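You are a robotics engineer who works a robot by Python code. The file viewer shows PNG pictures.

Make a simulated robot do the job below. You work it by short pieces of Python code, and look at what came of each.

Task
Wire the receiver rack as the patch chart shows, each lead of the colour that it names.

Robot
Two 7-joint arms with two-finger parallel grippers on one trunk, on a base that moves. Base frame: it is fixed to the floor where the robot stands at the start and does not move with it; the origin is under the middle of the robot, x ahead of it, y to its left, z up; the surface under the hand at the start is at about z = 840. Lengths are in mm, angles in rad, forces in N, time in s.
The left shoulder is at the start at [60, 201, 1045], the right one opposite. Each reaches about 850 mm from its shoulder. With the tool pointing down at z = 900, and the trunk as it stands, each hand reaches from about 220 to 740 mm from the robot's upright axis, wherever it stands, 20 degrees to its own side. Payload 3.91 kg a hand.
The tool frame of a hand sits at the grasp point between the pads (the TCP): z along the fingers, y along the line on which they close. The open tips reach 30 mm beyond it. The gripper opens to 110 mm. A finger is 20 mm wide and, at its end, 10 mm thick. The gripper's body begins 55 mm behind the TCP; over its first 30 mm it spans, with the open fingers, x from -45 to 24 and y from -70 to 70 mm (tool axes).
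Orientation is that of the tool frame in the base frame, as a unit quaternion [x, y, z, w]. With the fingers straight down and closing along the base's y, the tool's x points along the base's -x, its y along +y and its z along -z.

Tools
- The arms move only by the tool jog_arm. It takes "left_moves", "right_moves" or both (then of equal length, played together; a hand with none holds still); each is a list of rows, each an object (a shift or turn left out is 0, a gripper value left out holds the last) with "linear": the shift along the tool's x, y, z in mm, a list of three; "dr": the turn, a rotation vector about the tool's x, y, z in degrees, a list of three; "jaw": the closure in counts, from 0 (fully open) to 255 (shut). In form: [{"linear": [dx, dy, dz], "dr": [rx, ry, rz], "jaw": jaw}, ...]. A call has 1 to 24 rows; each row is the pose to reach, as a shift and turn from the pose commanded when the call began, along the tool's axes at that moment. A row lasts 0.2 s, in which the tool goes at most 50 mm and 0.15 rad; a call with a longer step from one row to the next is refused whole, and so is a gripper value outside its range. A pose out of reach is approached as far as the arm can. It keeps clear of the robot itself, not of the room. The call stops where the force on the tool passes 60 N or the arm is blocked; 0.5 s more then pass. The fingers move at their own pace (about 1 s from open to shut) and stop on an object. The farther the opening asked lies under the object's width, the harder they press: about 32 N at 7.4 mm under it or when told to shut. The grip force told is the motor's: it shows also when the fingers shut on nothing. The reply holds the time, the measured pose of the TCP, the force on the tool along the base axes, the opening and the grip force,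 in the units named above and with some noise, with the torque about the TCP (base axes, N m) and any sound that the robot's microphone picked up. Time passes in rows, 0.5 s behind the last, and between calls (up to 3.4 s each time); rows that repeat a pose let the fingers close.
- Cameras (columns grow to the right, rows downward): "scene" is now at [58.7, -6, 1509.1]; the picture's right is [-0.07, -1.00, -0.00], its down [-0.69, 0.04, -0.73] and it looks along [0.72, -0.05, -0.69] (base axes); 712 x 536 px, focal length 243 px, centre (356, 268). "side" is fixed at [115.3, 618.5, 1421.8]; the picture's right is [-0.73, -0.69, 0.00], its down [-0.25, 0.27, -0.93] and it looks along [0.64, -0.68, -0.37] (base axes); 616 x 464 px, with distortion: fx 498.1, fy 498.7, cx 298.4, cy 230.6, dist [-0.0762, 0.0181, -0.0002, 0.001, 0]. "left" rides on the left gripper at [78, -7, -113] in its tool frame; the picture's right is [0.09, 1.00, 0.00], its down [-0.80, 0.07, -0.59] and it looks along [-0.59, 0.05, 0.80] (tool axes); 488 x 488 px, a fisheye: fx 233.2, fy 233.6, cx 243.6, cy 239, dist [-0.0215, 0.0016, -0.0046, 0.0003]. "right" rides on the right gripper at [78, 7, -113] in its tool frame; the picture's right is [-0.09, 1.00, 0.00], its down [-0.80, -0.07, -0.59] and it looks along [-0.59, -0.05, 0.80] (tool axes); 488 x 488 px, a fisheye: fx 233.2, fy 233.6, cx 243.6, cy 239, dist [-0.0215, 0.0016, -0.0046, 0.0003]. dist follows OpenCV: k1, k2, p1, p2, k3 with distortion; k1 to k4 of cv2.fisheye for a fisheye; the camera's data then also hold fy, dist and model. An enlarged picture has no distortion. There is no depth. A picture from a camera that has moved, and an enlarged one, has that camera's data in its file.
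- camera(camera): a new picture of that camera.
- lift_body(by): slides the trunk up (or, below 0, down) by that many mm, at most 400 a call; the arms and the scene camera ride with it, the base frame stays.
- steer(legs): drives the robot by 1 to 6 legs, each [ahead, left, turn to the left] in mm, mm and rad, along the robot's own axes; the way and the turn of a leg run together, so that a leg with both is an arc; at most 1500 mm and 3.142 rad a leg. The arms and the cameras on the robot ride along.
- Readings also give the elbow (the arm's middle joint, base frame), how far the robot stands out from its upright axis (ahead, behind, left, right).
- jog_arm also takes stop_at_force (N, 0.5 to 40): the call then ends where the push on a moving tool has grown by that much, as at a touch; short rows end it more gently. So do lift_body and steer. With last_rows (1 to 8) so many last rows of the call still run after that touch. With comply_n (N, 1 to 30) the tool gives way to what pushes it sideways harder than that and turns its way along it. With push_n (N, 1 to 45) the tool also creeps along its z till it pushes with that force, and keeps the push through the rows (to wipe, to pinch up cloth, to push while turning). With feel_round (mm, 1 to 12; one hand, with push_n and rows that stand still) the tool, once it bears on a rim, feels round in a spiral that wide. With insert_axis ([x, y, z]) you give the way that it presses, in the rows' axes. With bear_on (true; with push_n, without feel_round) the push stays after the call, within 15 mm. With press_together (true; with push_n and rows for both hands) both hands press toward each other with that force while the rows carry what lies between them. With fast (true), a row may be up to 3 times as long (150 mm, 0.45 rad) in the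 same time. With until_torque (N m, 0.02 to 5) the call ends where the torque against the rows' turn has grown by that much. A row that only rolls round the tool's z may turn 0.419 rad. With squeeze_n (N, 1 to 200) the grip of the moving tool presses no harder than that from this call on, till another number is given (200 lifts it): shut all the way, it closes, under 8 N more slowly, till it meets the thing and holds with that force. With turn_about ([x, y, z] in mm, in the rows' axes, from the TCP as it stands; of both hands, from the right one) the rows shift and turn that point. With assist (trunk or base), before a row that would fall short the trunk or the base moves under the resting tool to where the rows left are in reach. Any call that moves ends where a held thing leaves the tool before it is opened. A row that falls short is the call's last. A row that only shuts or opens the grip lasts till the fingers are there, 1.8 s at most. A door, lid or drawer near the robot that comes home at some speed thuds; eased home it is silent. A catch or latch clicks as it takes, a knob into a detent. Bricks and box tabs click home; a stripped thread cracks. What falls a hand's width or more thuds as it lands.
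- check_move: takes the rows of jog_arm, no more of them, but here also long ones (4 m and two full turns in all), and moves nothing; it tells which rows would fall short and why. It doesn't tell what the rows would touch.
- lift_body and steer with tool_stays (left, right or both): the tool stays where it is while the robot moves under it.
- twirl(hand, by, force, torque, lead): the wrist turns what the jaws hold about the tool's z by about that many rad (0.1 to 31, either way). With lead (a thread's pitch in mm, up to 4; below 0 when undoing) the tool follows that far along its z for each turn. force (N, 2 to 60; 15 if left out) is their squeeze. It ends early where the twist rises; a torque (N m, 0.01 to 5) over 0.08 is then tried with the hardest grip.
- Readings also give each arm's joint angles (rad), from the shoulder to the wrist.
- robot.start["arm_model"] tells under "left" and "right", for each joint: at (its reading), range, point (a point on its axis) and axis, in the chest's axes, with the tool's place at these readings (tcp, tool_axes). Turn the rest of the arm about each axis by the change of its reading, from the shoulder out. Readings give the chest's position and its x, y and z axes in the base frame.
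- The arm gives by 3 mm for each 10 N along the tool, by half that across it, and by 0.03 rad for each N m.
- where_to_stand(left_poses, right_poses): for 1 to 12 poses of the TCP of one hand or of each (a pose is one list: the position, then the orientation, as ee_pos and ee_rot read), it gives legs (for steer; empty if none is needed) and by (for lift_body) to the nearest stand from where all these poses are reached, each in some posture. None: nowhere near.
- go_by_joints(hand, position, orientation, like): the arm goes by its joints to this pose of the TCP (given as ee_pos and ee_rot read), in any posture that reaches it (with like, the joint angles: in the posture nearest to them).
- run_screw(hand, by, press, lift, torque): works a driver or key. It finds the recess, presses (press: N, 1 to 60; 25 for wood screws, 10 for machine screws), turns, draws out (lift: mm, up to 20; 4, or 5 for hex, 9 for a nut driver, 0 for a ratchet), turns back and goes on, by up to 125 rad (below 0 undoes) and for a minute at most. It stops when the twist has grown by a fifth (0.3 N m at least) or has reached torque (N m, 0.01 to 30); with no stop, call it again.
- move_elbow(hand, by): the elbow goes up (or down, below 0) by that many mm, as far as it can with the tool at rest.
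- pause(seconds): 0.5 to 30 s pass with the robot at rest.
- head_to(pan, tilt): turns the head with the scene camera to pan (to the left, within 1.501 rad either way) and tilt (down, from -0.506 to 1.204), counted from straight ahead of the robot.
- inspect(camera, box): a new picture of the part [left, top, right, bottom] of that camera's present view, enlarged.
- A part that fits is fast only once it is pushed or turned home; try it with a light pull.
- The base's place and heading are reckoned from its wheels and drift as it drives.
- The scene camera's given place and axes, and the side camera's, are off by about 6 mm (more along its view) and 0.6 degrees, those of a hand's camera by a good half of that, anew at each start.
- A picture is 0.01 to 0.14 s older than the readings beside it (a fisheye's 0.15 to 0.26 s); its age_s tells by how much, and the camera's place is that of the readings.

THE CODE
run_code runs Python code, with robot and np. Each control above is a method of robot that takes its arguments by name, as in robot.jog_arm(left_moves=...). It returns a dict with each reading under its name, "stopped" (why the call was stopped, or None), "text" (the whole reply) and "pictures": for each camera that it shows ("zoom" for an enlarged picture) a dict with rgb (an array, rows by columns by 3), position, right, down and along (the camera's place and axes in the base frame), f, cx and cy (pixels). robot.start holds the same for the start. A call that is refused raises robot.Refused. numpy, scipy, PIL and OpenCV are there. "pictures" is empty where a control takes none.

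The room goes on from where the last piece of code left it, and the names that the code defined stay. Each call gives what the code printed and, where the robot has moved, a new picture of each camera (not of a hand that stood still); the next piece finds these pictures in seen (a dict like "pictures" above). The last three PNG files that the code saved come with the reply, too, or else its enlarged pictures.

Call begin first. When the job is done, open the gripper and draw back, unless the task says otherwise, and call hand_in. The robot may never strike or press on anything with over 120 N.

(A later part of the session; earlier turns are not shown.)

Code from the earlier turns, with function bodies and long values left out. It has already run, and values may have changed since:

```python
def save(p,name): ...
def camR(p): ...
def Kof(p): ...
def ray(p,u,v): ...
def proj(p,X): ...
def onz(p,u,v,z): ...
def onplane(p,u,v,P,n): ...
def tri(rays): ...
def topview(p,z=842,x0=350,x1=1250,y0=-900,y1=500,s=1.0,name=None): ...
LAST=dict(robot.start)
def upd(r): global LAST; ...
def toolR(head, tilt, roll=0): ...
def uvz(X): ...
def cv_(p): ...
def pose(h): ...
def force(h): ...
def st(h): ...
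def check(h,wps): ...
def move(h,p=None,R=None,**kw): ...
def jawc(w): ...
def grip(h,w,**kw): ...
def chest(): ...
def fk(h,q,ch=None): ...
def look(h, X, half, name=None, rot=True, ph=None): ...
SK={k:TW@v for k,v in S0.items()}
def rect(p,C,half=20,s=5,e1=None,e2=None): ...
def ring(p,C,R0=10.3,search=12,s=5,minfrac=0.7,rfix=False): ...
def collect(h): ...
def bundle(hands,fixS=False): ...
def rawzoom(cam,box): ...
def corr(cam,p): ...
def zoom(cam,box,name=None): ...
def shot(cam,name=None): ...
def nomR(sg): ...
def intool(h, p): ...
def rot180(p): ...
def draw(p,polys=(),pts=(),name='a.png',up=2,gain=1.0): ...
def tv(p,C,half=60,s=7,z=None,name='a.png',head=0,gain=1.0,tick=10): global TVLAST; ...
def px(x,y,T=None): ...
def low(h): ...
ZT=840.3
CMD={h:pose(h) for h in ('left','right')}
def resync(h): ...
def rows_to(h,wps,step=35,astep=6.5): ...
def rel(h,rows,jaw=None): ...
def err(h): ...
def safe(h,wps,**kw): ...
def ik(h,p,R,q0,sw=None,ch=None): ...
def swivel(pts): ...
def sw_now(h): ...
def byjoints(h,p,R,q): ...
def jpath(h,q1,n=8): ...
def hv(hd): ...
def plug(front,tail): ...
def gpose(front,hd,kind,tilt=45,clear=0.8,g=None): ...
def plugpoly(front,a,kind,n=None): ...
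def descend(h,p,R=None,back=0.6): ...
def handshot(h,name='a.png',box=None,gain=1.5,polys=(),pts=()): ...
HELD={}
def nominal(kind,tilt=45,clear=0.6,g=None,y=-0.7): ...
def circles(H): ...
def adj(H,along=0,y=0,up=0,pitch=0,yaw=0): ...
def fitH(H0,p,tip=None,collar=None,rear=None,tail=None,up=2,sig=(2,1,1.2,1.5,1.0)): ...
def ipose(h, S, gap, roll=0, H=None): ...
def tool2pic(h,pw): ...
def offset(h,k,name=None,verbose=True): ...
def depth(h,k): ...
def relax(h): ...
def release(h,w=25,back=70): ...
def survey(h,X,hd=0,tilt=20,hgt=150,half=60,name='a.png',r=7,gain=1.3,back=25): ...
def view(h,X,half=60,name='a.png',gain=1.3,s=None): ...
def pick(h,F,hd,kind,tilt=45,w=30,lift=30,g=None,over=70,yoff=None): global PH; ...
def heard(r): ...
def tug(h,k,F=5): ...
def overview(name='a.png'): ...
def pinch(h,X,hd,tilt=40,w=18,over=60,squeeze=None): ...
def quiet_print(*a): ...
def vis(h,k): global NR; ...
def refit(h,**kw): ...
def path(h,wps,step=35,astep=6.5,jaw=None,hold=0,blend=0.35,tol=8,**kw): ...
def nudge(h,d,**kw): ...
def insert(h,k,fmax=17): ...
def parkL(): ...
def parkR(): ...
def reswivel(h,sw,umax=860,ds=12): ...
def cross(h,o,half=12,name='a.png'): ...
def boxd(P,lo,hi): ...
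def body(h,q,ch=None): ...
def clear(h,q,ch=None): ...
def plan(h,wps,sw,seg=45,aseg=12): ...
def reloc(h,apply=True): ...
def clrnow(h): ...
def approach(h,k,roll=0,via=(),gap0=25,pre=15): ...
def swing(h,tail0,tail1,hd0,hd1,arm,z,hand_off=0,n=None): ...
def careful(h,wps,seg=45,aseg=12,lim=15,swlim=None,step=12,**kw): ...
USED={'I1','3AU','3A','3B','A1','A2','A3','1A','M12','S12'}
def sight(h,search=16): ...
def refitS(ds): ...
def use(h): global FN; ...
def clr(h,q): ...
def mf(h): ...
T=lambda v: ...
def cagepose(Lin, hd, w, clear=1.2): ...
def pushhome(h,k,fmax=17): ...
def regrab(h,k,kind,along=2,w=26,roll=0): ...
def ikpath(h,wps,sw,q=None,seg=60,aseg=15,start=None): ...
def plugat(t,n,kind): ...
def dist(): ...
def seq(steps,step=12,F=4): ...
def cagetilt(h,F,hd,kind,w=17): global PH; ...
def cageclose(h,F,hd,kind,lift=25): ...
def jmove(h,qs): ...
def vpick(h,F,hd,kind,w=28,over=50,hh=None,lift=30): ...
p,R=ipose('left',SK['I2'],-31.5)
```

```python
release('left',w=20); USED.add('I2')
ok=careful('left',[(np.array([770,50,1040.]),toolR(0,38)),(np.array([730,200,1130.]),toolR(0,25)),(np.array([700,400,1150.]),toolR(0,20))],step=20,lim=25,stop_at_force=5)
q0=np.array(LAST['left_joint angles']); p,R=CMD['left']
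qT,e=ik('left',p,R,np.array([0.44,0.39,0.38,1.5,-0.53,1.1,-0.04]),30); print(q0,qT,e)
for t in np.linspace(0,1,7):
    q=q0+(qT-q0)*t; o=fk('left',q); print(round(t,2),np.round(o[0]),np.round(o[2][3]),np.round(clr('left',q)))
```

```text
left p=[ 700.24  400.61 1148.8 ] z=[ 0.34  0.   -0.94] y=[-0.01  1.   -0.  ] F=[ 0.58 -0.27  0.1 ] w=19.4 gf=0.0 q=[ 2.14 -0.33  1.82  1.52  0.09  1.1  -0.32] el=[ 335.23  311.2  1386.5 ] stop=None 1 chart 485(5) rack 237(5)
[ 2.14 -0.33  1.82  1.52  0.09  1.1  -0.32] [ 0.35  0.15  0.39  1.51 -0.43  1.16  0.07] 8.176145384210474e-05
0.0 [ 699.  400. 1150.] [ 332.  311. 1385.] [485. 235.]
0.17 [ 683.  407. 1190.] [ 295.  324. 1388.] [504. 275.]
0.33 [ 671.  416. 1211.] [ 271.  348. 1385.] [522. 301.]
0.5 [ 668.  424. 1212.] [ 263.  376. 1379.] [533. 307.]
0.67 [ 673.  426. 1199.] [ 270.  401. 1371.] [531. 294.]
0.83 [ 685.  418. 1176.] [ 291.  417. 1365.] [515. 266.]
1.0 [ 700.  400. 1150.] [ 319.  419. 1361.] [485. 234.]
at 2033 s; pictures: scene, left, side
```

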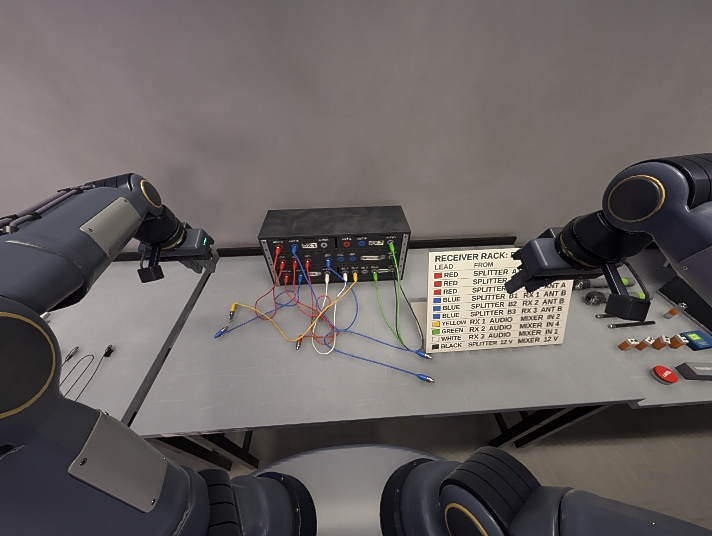

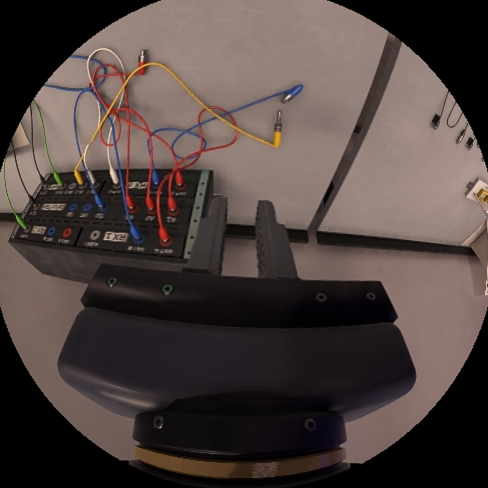

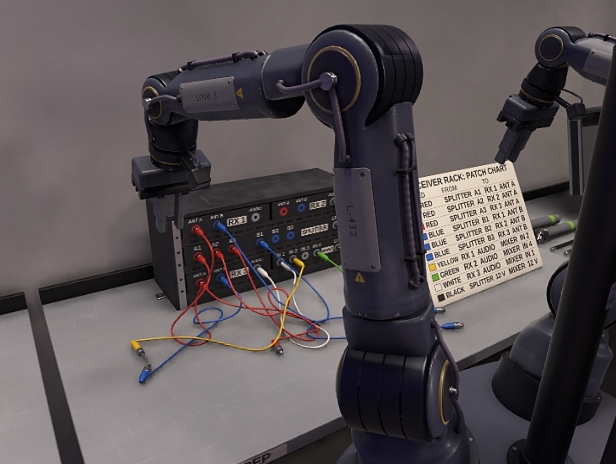

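```python
print(jmove('left',[q0+(qT-q0)*0.5,qT])); print(st('left'),sw_now('left'))
W=[(np.array([740,450,1060.]),toolR(85,5))]; ok=careful('left',W,step=20,lim=25)
W=[(np.array([795,470,965.]),toolR(172,0))]; ikpath('left',W,40); ok=careful('left',W,step=20,lim=25)
nudge('left',[0,0,0.1],jaw=jawc(70),hold=3)
view('left',np.array([785,470,847.]),70)
```

```text
[ 668.  424. 1212.] [533. 307.] zmin 1150.0
  dq 0.03
[ 700.  400. 1149.] [485. 234.] zmin 1149.0
  dq 0.05
True
left p=[ 699.73  399.76 1149.5 ] z=[ 0.35 -0.   -0.94] y=[ 0.  1. -0.] F=[-0.02 -0.32 -0.9 ] w=19.4 gf=0.1 q=[ 0.4   0.14  0.44  1.52 -0.44  1.16  0.07] el=[ 315.    416.85 1361.8 ] stop=None 30.4282594627231
left p=[ 739.8   449.77 1060.6 ] z=[ 0.01  0.09 -1.  ] y=[-1.    0.08 -0.  ] F=[ 0.   0.  -0.4] w=19.4 gf=0.2 q=[ 0.18  0.5   0.09  1.23 -0.48  1.38  1.46] el=[ 428.55  419.06 1320.4 ] stop=None 24 chart 476(7) rack 138(6)
left end q [ 0.46  0.81  0.45  1.01 -0.68  1.37  2.98] err 4.8 min clr [478.  65.]
left p=[795.85 469.66 965.3 ] z=[ 0. -0. -1.] y=[-0.14 -0.99  0.  ] F=[ 0.78 -0.22  0.  ] w=19.4 gf=0.1 q=[ 0.15  0.77 -0.17  1.04 -0.22  1.25  2.78] el=[ 504.54  406.62 1271.8 ] stop=None 13 chart 533(0) rack 94(7)
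at 2056 s; pictures: scene, left, side, a.png
```

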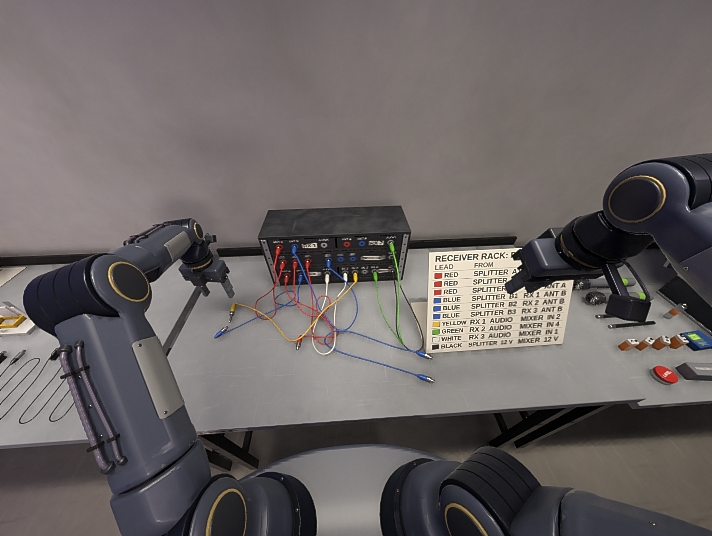

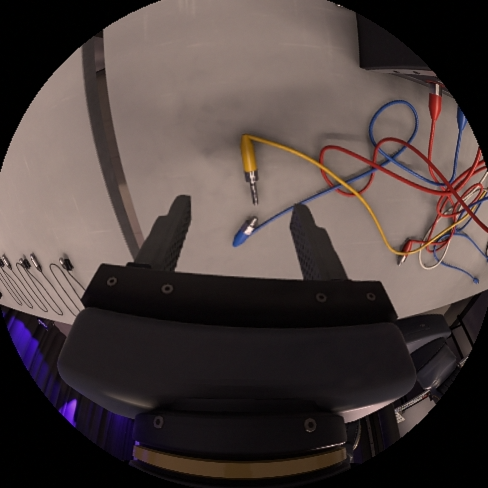

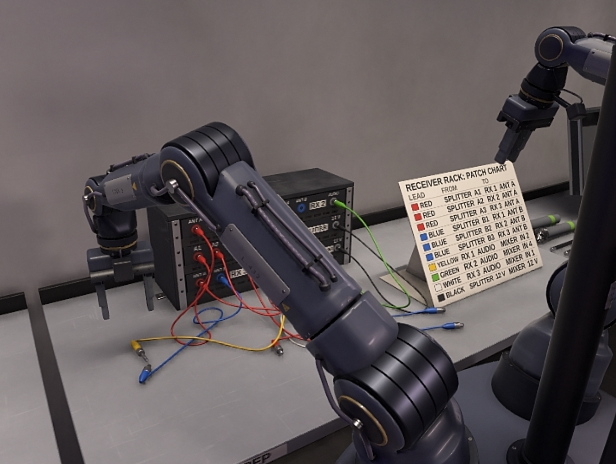

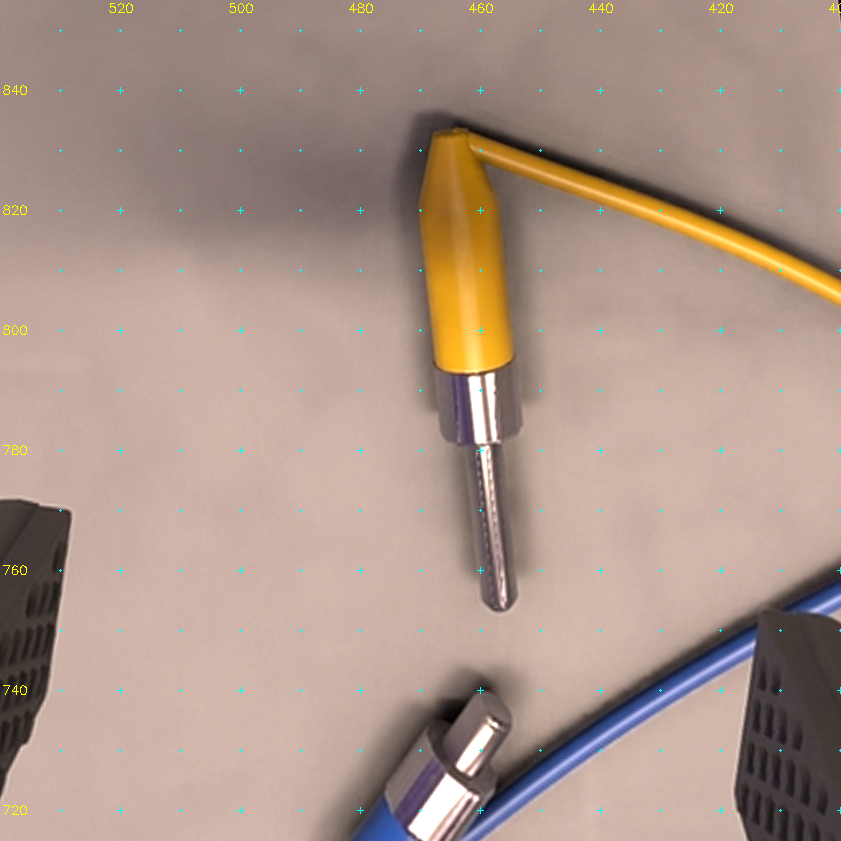

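```python
F2,h2=plugat((450,131),(500,611),'jack')
ok=vpick('left',F2,h2,'jack',w=30,hh=178,lift=22)
if ok:
    FY=np.array([835,490,0.]); hy=0; pv,Rv=gpose(FY,hy,'jack',0)
    r=safe('left',[(np.array([810,475,895.]),toolR(95,0))],step=10,astep=4,stop_at_force=3)
    r=safe('left',[(pv+[0,0,20],Rv)],step=10,astep=4,stop_at_force=3); print(st('left'),sw_now('left'))
    if r and not r['stopped']:
        if sw_now('left')<22: reswivel('left',32,umax=860,ds=12)
        descend('left',pv,Rv,back=0.5)
        print(check('left',[gpose(FY,hy,'jack',t) for t in (15,30,45)])[:200]); ikpath('left',[gpose(FY,hy,'jack',45)],sw_now('left'),aseg=5)
        r=cagetilt('left',FY,hy,'jack')
```

```text
F [782.2 459.7 847. ] hd -174.1 len 80.4
STOPPED stopped in row 10 (left hand): the force on the tool changed by as much as 
touch 839.9
width 12.4
left p=[803.34 461.95 892.2 ] z=[ 0.01  0.   -1.  ] y=[-0.03 -1.   -0.  ] F=[ 0.02 -0.1   1.1 ] w=12.4 gf=32.6 q=[ 0.17  0.88 -0.2   1.08 -0.21  1.09  2.9 ] el=[ 529.64  403.11 1240.1 ] stop=None 11
left p=[812.58 490.55 890.8 ] z=[ 0. -0. -1.] y=[-0.  1. -0.] F=[-0.68  0.65 -0.5 ] w=12.4 gf=31.9 q=[ 0.47  0.94  0.37  0.97 -0.67  1.24 -0.05] el=[ 515.38  477.47 1195.6 ] stop=None 36.57221761552917
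STOPPED stopped in row 10 (left hand): the force on the tool changed by as much as 
touch 839.7
every row is in reach
left end q [ 0.82  0.75  0.48  1.69 -2.17  0.14  1.37] err 0.0 min clr [534.  95.]
left p=[799.02 489.94 870.4 ] z=[ 0.7  -0.01 -0.71] y=[ 0.01  1.   -0.01] F=[ 0.39 -0.73  0.6 ] w=16.4 gf=0.1 q=[ 0.57  0.69  0.13  1.69 -0.82 -0.09  0.18] el=[ 451.45  490.76 1255.1 ] stop=None 22 chart 534(0) rack 151(5) 842.0
at 2085 s; pictures: scene, left, side, a.png, b.png
```

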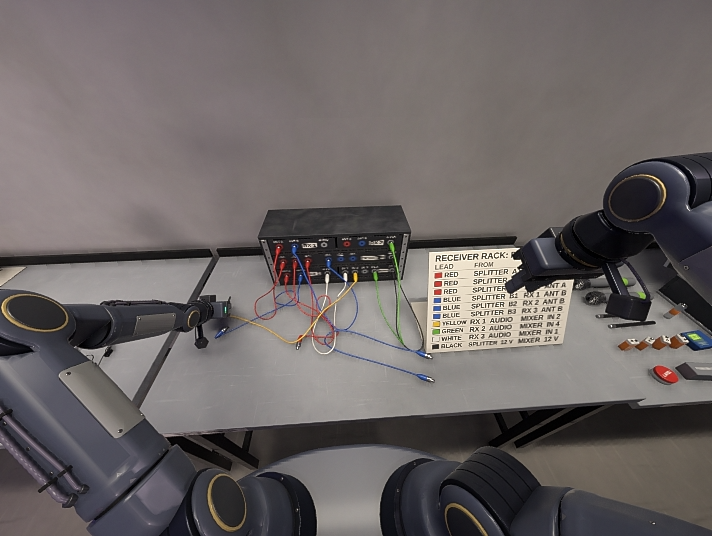

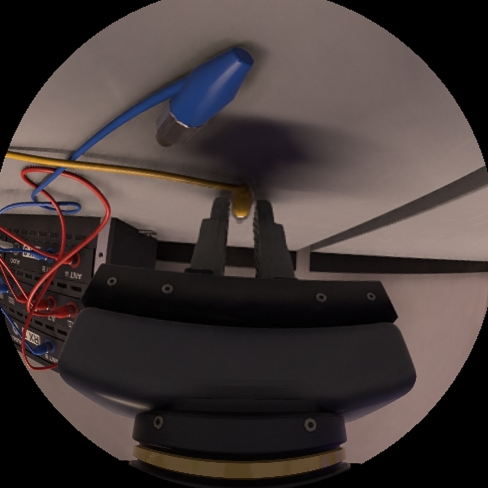

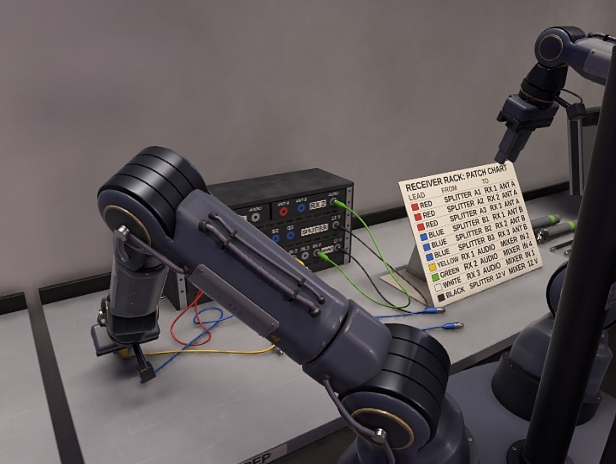

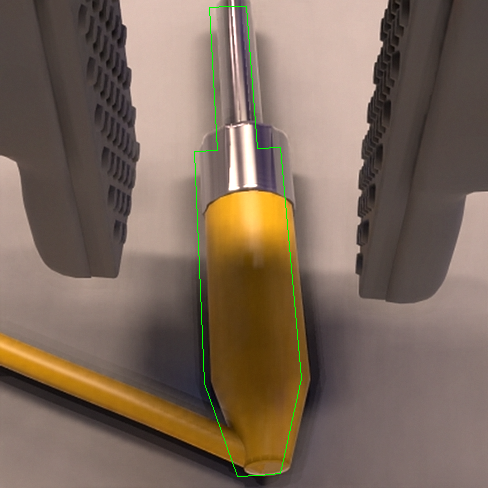

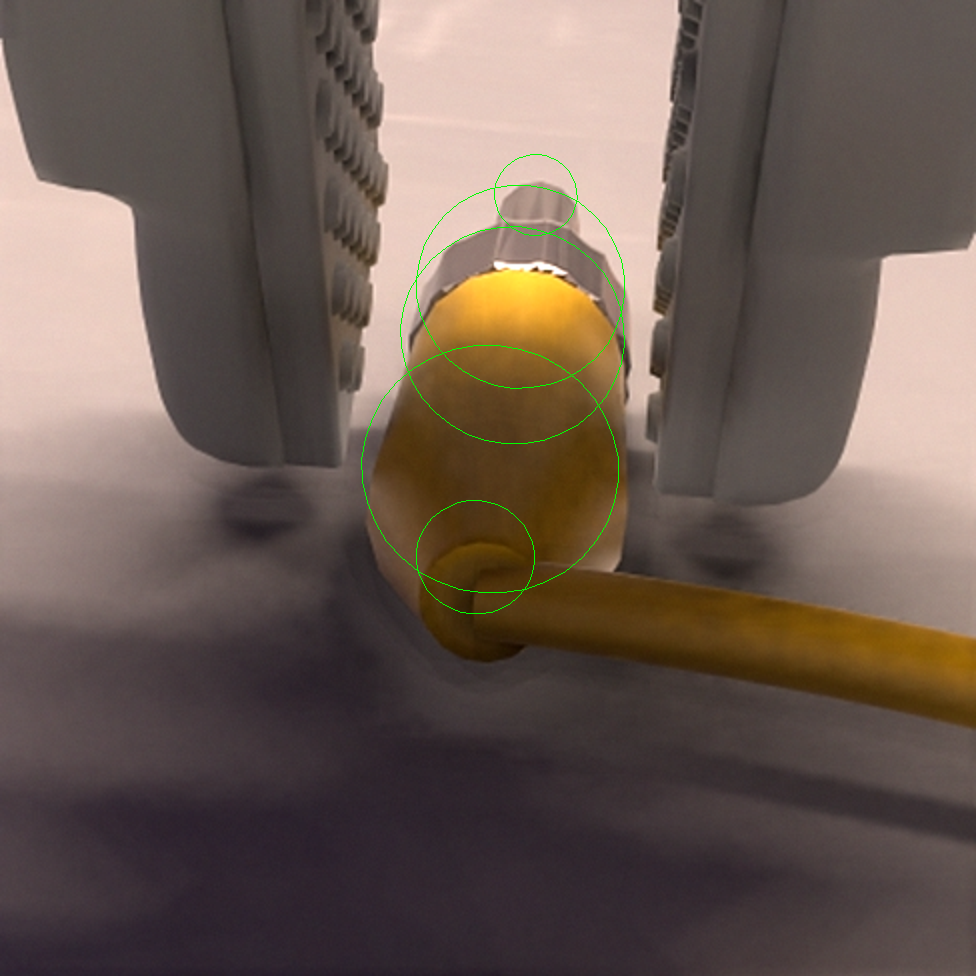

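```python
cageclose('left',FY-hv(hy)*2.5,hy,'jack')
ok=careful('left',[(np.array([790,480,1000.]),toolR(0,45)),(np.array([770,440,1090.]),toolR(0,45))],step=12,lim=25,stop_at_force=3)
if ok and LAST['left_joint angles'][5]>0.2:
    ok=careful('left',[(np.array([740,300,1110.]),toolR(0,45)),(np.array([750,160,1080.]),toolR(0,45)),(np.array([790,138,1050.]),toolR(0,45))],step=12,lim=25,stop_at_force=3)
    nudge('left',[0,0,0.1],hold=2)
PH=handshot('left','b.png',polys=circles(HELD['left']))
```

```text
STOPPED stopped in row 8 (left hand): the force on the tool changed by as much as w
touch 840.3
width 12.3
left p=[ 771.23  439.08 1091.2 ] z=[ 0.71  0.   -0.71] y=[-0.  1.  0.] F=[-0.68 -0.58 -0.4 ] w=12.3 gf=32.1 q=[ 0.73  0.24  0.61  1.72 -0.58  0.44  0.09] el=[ 332.65  448.48 1341.3 ] stop=None 31 chart 510(6) rack 175(5)
left p=[ 791.68  137.12 1049.5 ] z=[ 0.71  0.   -0.71] y=[-0.  1.  0.] F=[0.78 0.19 0.1 ] w=12.3 gf=31.9 q=[-0.09  0.62  0.54  1.71 -1.51  0.84  1.4 ] el=[ 470.58  365.56 1317.5 ] stop=None 37 chart 204(5) rack 137(5)
at 2121 s; pictures: scene, left, side, b.png
```

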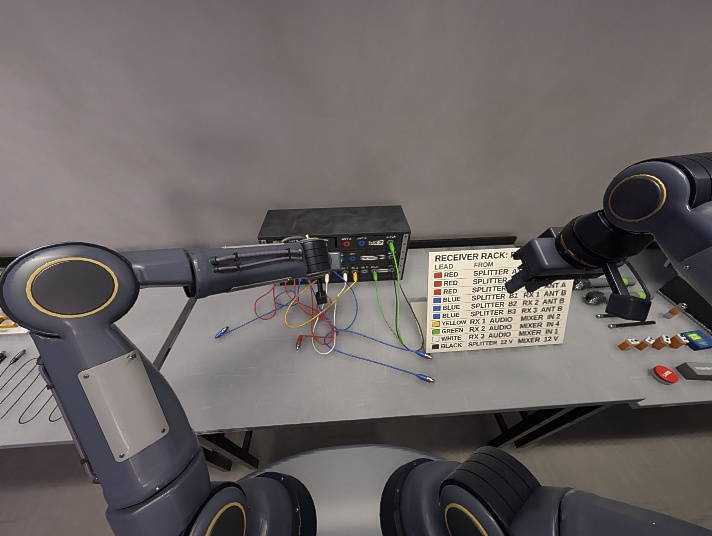

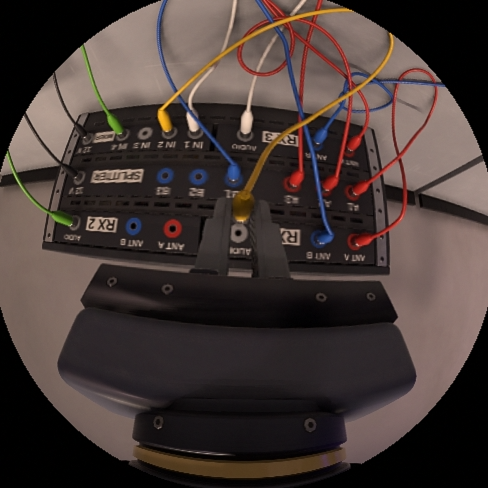

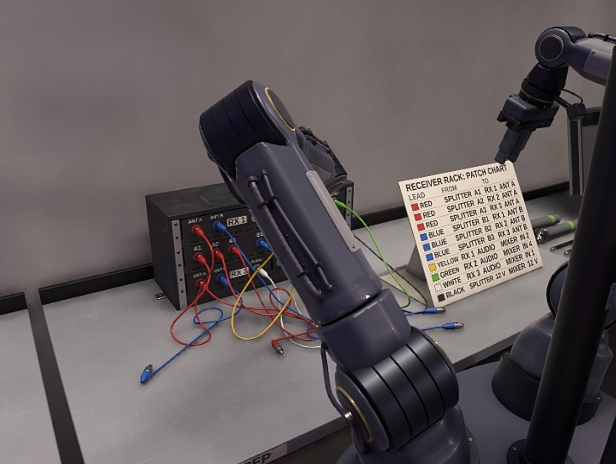

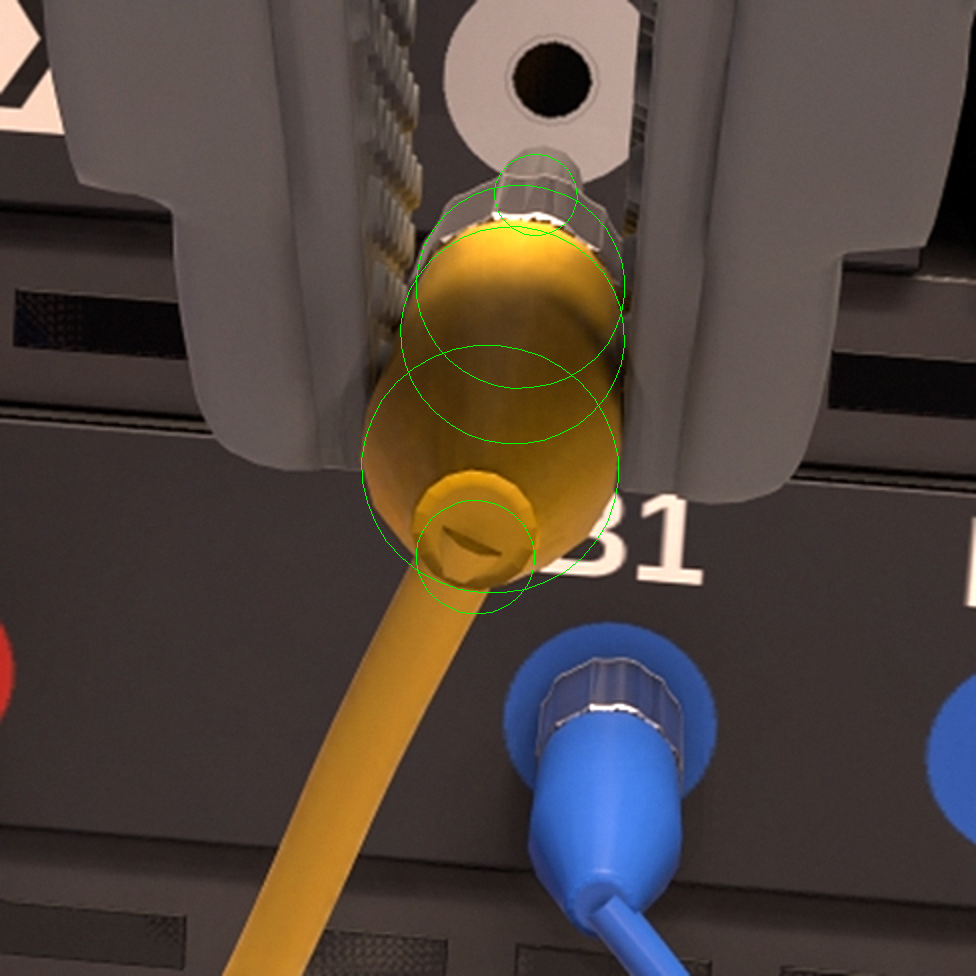

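```python
refit('left',tip=(539,146),collar=(521,174),rear=(513,214),tail=(475,530))
ok=approach('left','1AU',pre=8)
g,l=offset('left','1AU','a.png')
if ok and np.linalg.norm(l)<0.9:
    if insert('left','1AU'): tug('left','1AU')
print(st('left'),sw_now('left'),clrnow('left'))
PH=handshot('left','b.png',polys=circles(HELD['left']))
```

```text
adj along,y,up,pitch,yaw [ 0.59  0.04  0.84 -0.49 -0.19] res [-0.32  0.58  0.31 -0.29  0.12 -0.56 -0.12  0.37]
1AU gap 25.0 lat [0.16 0.91] frac 0.54 nb 7 [0.29 1.26] axis err deg [0.17 0.15]
1AU gap 10.9 lat [0.16 0.22] frac 0.49 nb 6 [0.02 0.27] axis err deg [0.16 0.16]
1AU gap 2.9 lat [-0.68 -0.67] frac 0.42 nb 6 [-0.65 -0.49] axis err deg [0.3  0.05]
1AU gap 2.4 lat [-0.09  0.1 ] frac 0.43 nb 6 [0.07 0.38] axis err deg [0.19 0.12]
left p=[ 840.24  139.16 1049.3 ] z=[ 0.71  0.   -0.7 ] y=[0. 1. 0.] F=[ 0.49  0.53 -0.3 ] w=12.3 gf=32.3 q=[-0.09  0.72  0.51  1.55 -1.5   0.82  1.3 ] el=[ 494.98  356.61 1299.7 ] stop=None 38
1AU gap 2.4 lat [-0.09  0.1 ] frac 0.43 nb 6 [0.08 0.38] axis err deg [0.19 0.12]
entry 6.16 [-0.28  0.7  -0.46]
mid 16.12 [-4.5   1.72 -0.37]
18.03 [-7.37  0.68 -0.04]
19.17 [-10.64   1.54  -0.05]
21.35 [-8.83  1.32 -0.32]
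23.2 [-9.14  1.48 -0.22]
25.06 [-8.8   1.76  0.17]
27.34 [-9.03  1.28 -0.28]
>> heard: snap
28.2 [-9.06  0.01 -0.2 ]
29.51 [-15.06   0.44  -0.89]
29.51 [-17.32   0.93  -0.98]
tug 29.49 -> 29.52 [ 4.43 -2.31 -0.7 ]
left p=[ 873.39  138.89 1046.6 ] z=[ 0.71 -0.   -0.7 ] y=[ 0.  1. -0.] F=[ 4.17 -1.02 -1.7 ] w=12.3 gf=31.7 q=[-0.07  0.8   0.53  1.42 -1.48  0.82  1.2 ] el=[ 511.99  353.34 1279.4 ] stop=None 40.525566887387185 chart 210(6) rack 60(5)
at 2148 s; pictures: scene, left, side, a.png, b.png
```

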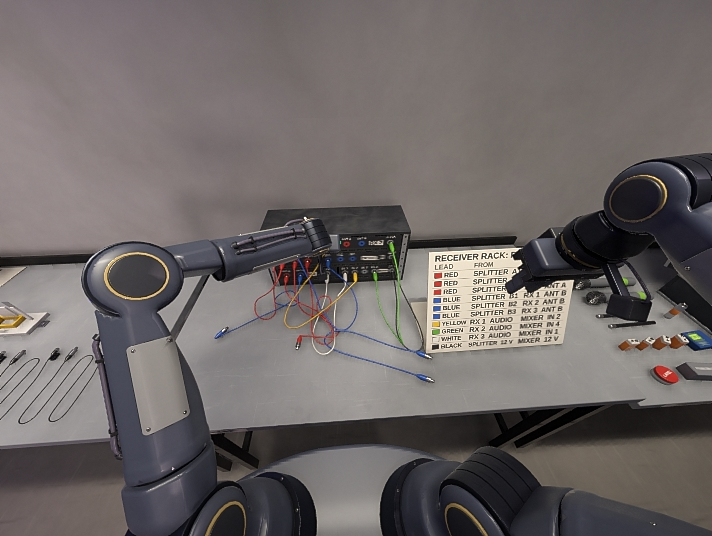

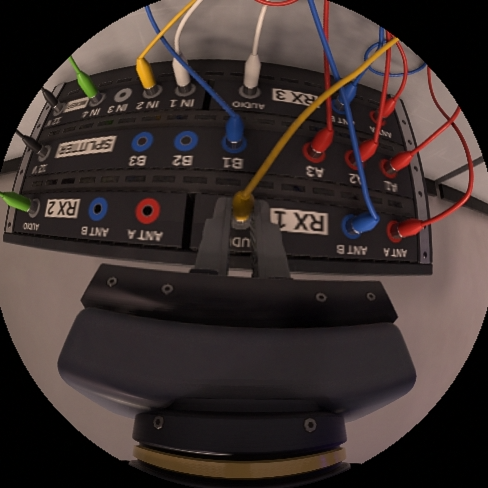

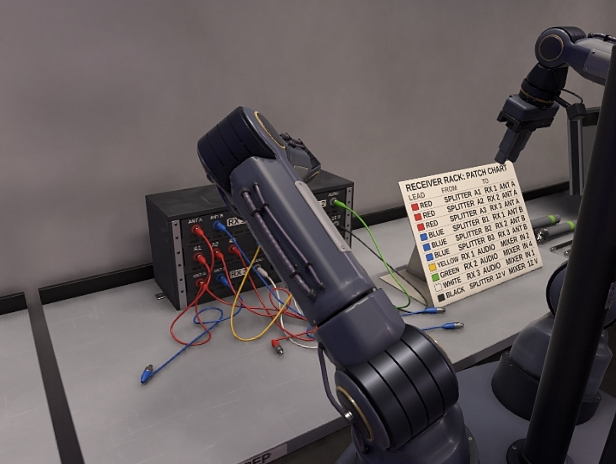

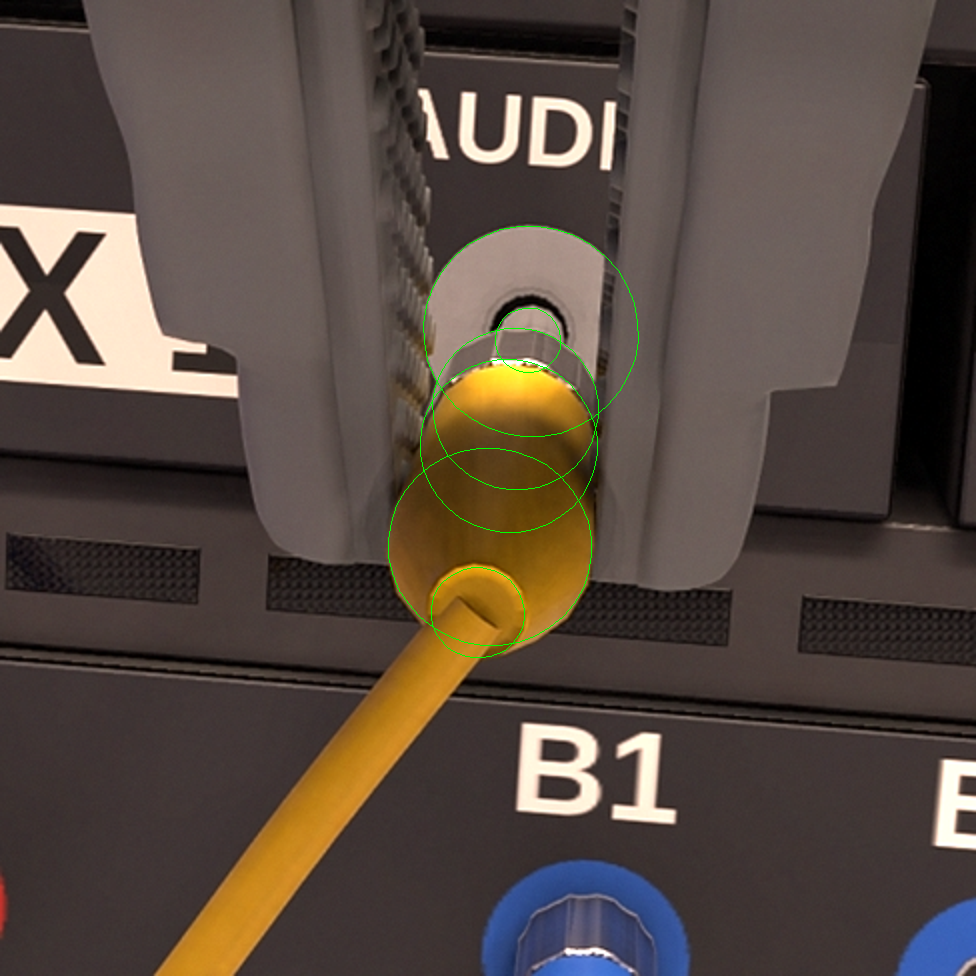

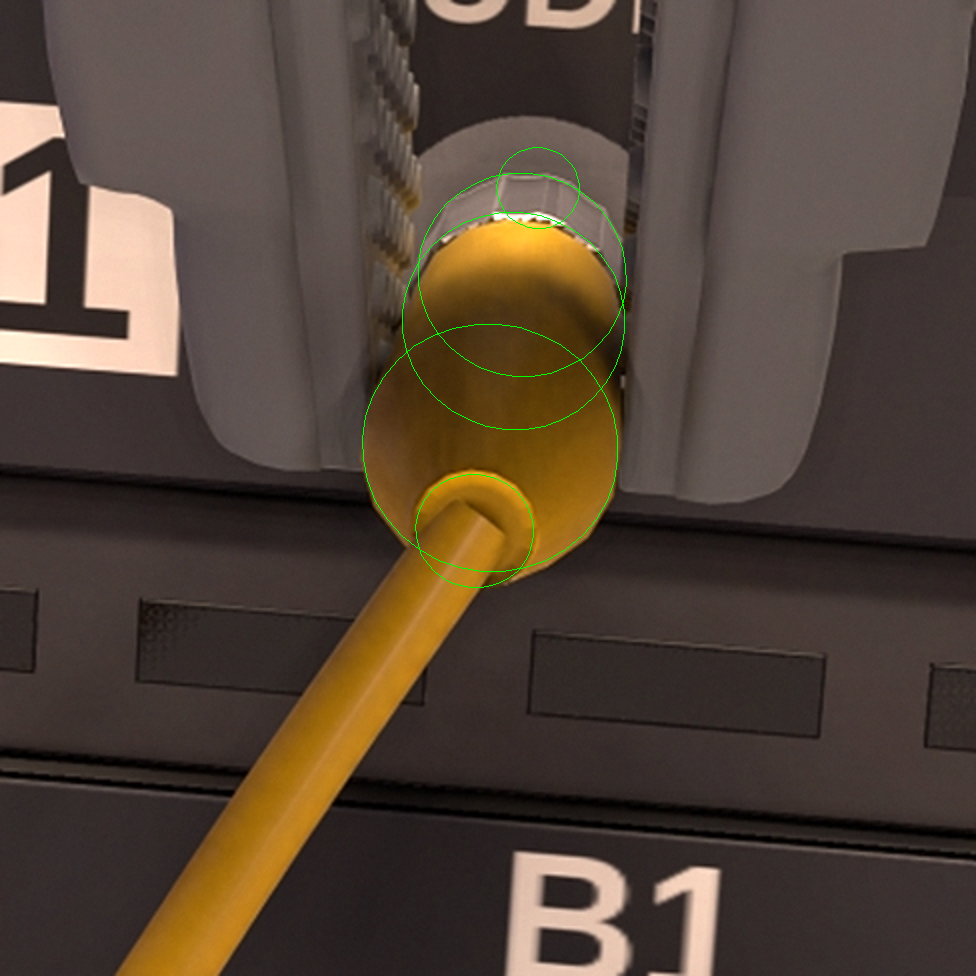

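```python
release('left'); USED.add('1AU')
ok=careful('left',[(np.array([750,200,1120.]),toolR(0,30)),(np.array([700,400,1080.]),toolR(-15,15)),(np.array([715,470,965.]),toolR(-35,10))],step=20,lim=25,stop_at_force=5)
nudge('left',[0,0,0.1],jaw=jawc(70),hold=3)
view('left',np.array([720,460,847.]),60)
overview('b.png')
```

```text
left p=[716.34 468.96 965.3 ] z=[ 0.14 -0.1  -0.98] y=[ 0.58  0.82 -0.  ] F=[ 0.17  0.56 -0.6 ] w=25.5 gf=0.1 q=[ 0.84  0.57  0.75  1.51 -0.67  1.08 -0.57] el=[ 392.41  514.96 1270.2 ] stop=None 43 chart 534(0) rack 201(5)
at 2180 s; pictures: scene, left, side, a.png, b.png
```

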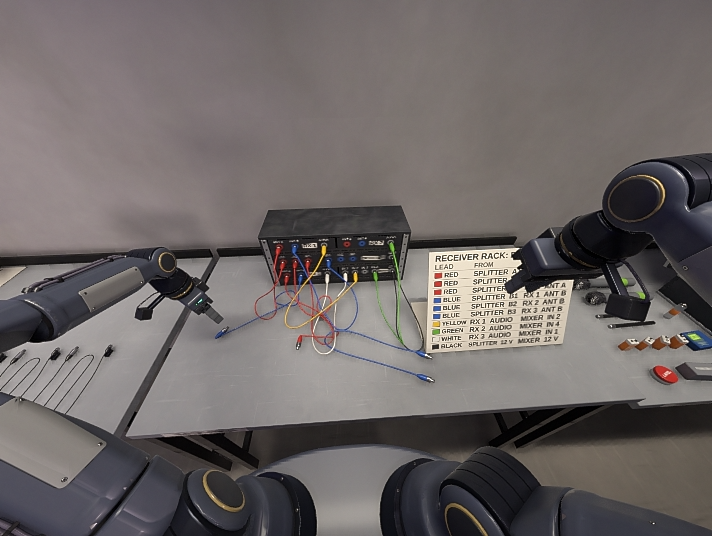

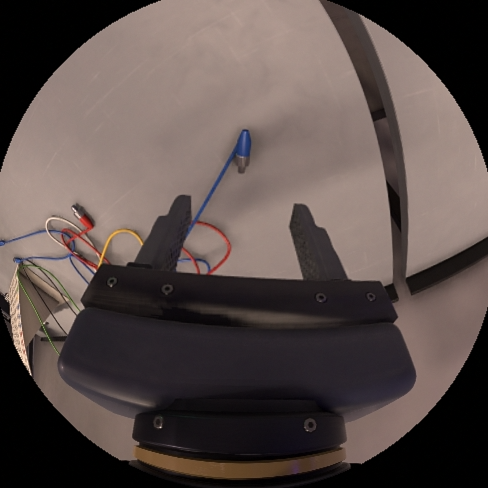

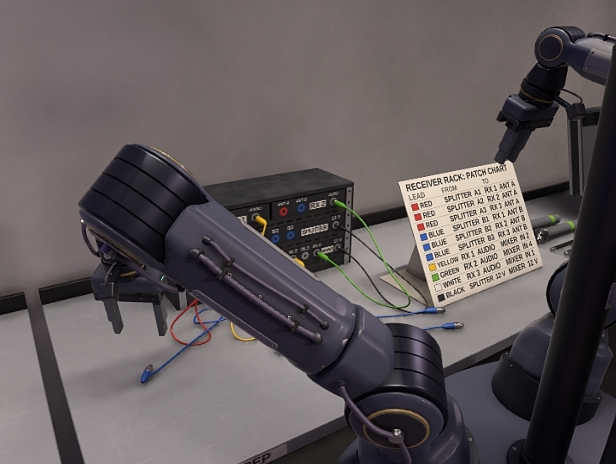

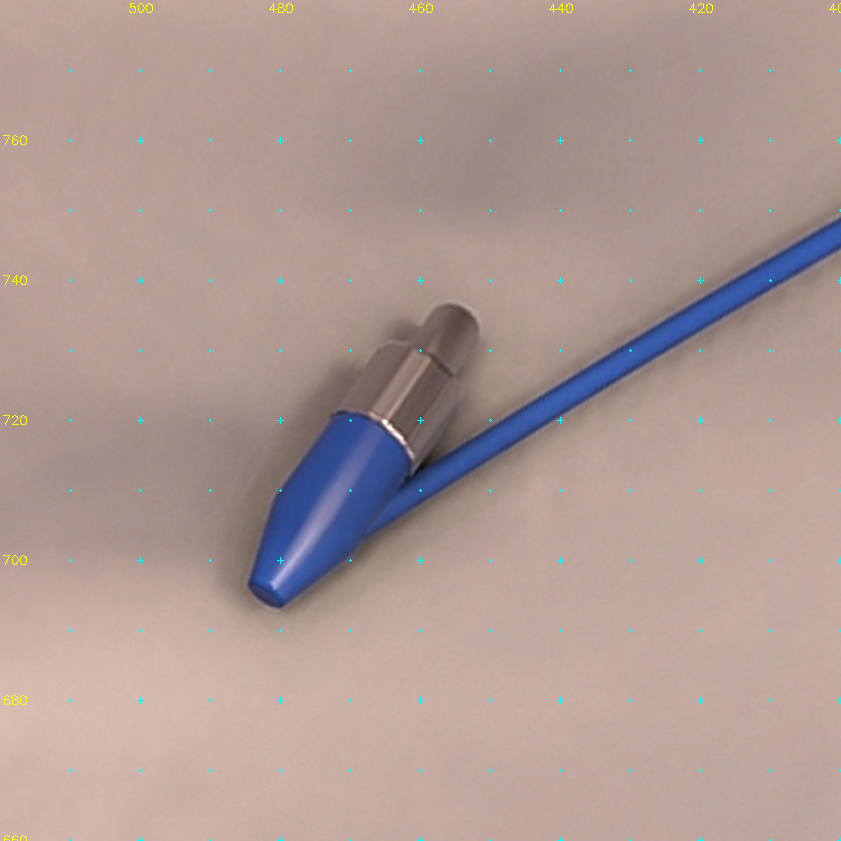

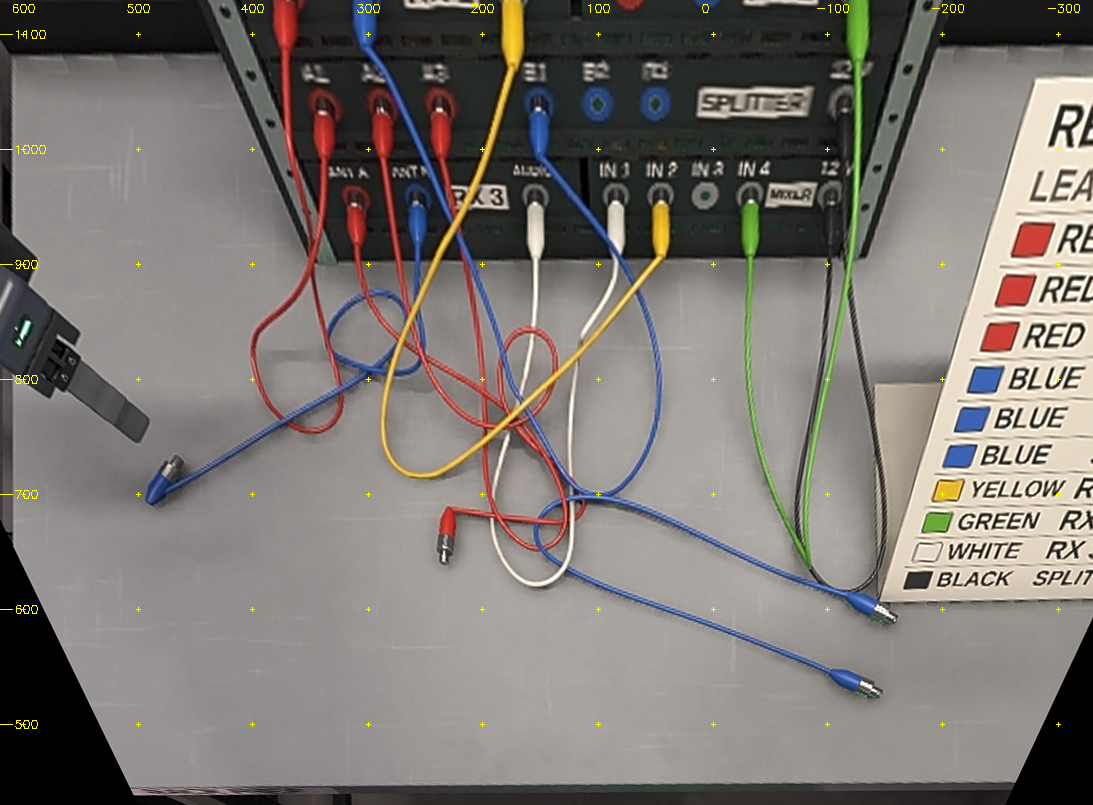

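```python
tail=px(266,595); n_=px(456,312); d=n_-tail; hb=np.degrees(np.arctan2(d[1],d[0])); print(tail,hb,np.linalg.norm(d))
arm=51; zv=ZT+30.8
pg=np.r_[(tail+hv(hb)*arm+hv(hb+90)*1.0)[:2],zv]; Rg=toolR(hb,0)
r=safe('left',[(pg+[0,0,40],Rg),(pg+[0,0,15],Rg)],step=12,astep=3,jaw=jawc(15),hold=3)
draw(look('left',tail+hv(hb)*35,40),[plugpoly(tail+hv(hb)*39.5,hv(hb),'bnc')],gain=1.3,name='a.png',up=2)
print(st('left'))
```

```text
[695. 482. 847.] -33.87654621500905 48.69501084949722
left p=[735.02 454.87 886.3 ] z=[-0. -0. -1.] y=[ 0.56  0.83 -0.  ] F=[ 0.05 -0.19  0.1 ] w=14.7 gf=0.0 q=[ 0.67  0.78  0.6   1.43 -0.86  1.12 -0.4 ] el=[ 458.72  509.89 1228.8 ] stop=None
at 2182 s; pictures: scene, left, side, a.png
```

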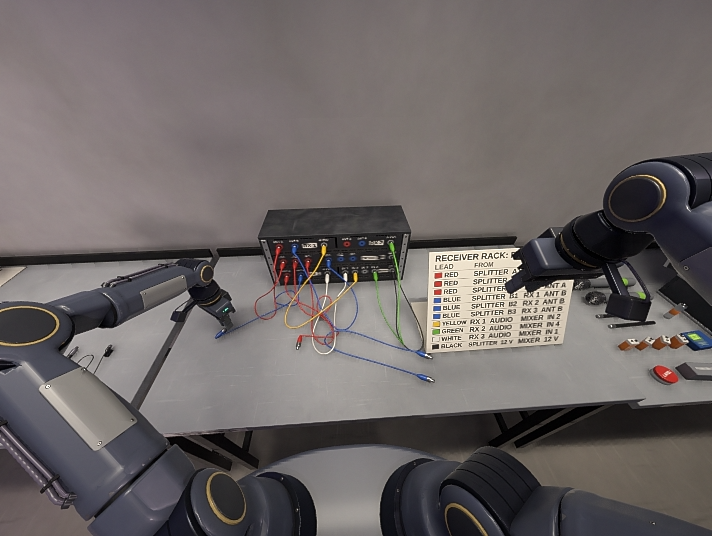

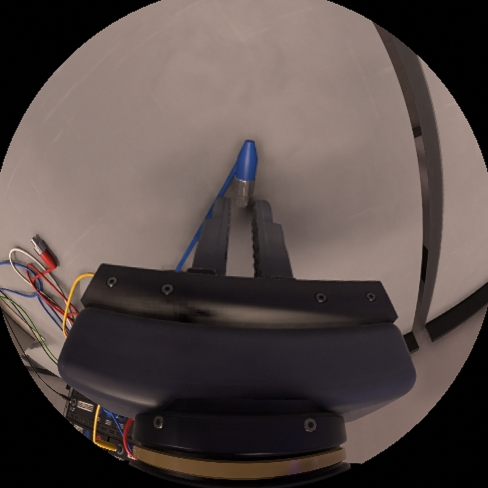

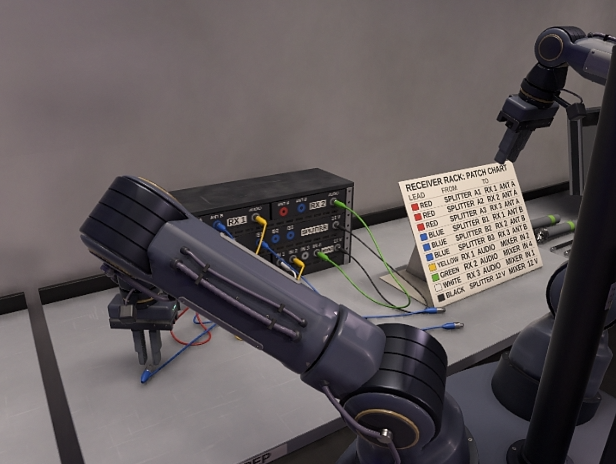

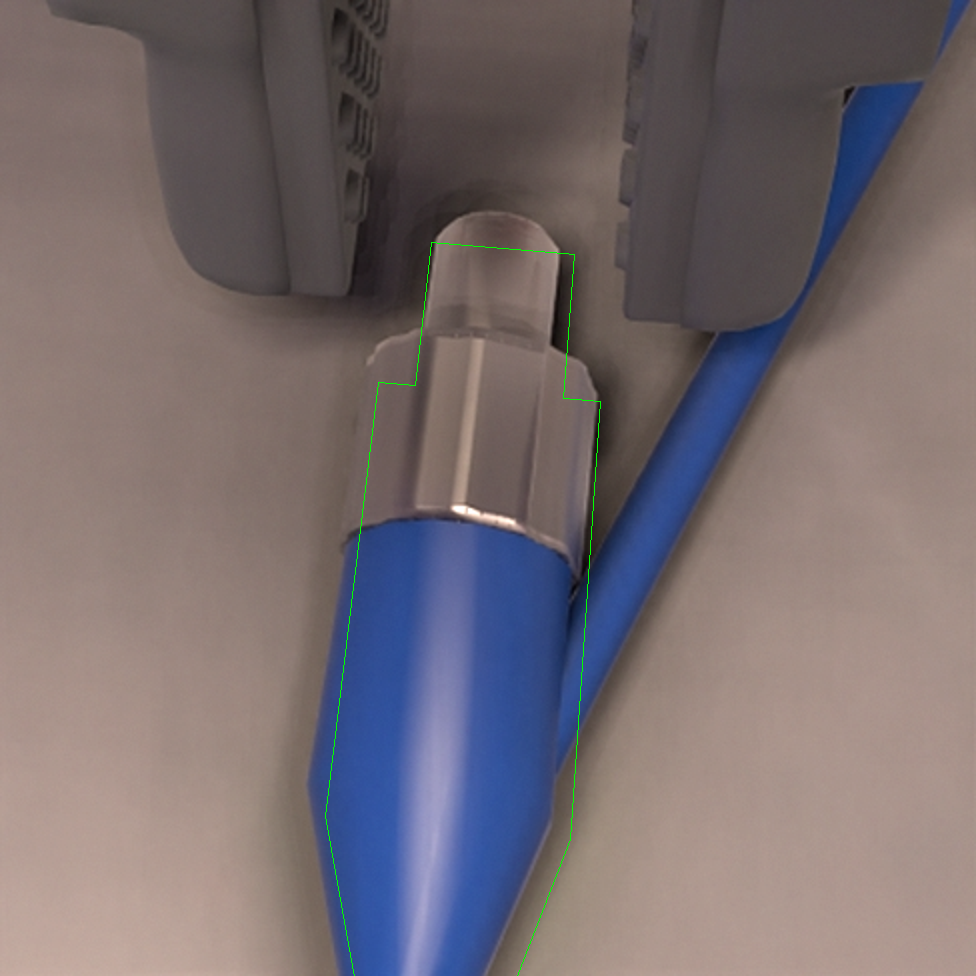

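```python
arm=52.5
pg=np.r_[(tail+hv(hb)*arm+hv(hb+90)*1.5)[:2],ZT+30+4.6]
r=move('left',pg,Rg,step=2,stop_at_force=2.5,hold=1); print(low('left'))
grip('left',0); print(LAST['left_grip_width'])
if 6<LAST['left_grip_width']<14.5:
    W=swing('left',tail,tail+[0,0,0],hb,30,arm,CMD['left'][0][2]+0.5,n=6)
    r=safe('left',W,step=4,astep=3,stop_at_force=4,hold=1)
grip('left',22); nudge('left',[0,0,30],step=6)
r=safe('left',[(np.array([700,485,965.]),toolR(25,15))],step=15,astep=4,jaw=jawc(70),hold=4)
view('left',np.array([715,485,847.]),60)
```

```text
845.3581341965979
6.3
at 2195 s; pictures: scene, left, side, a.png
```

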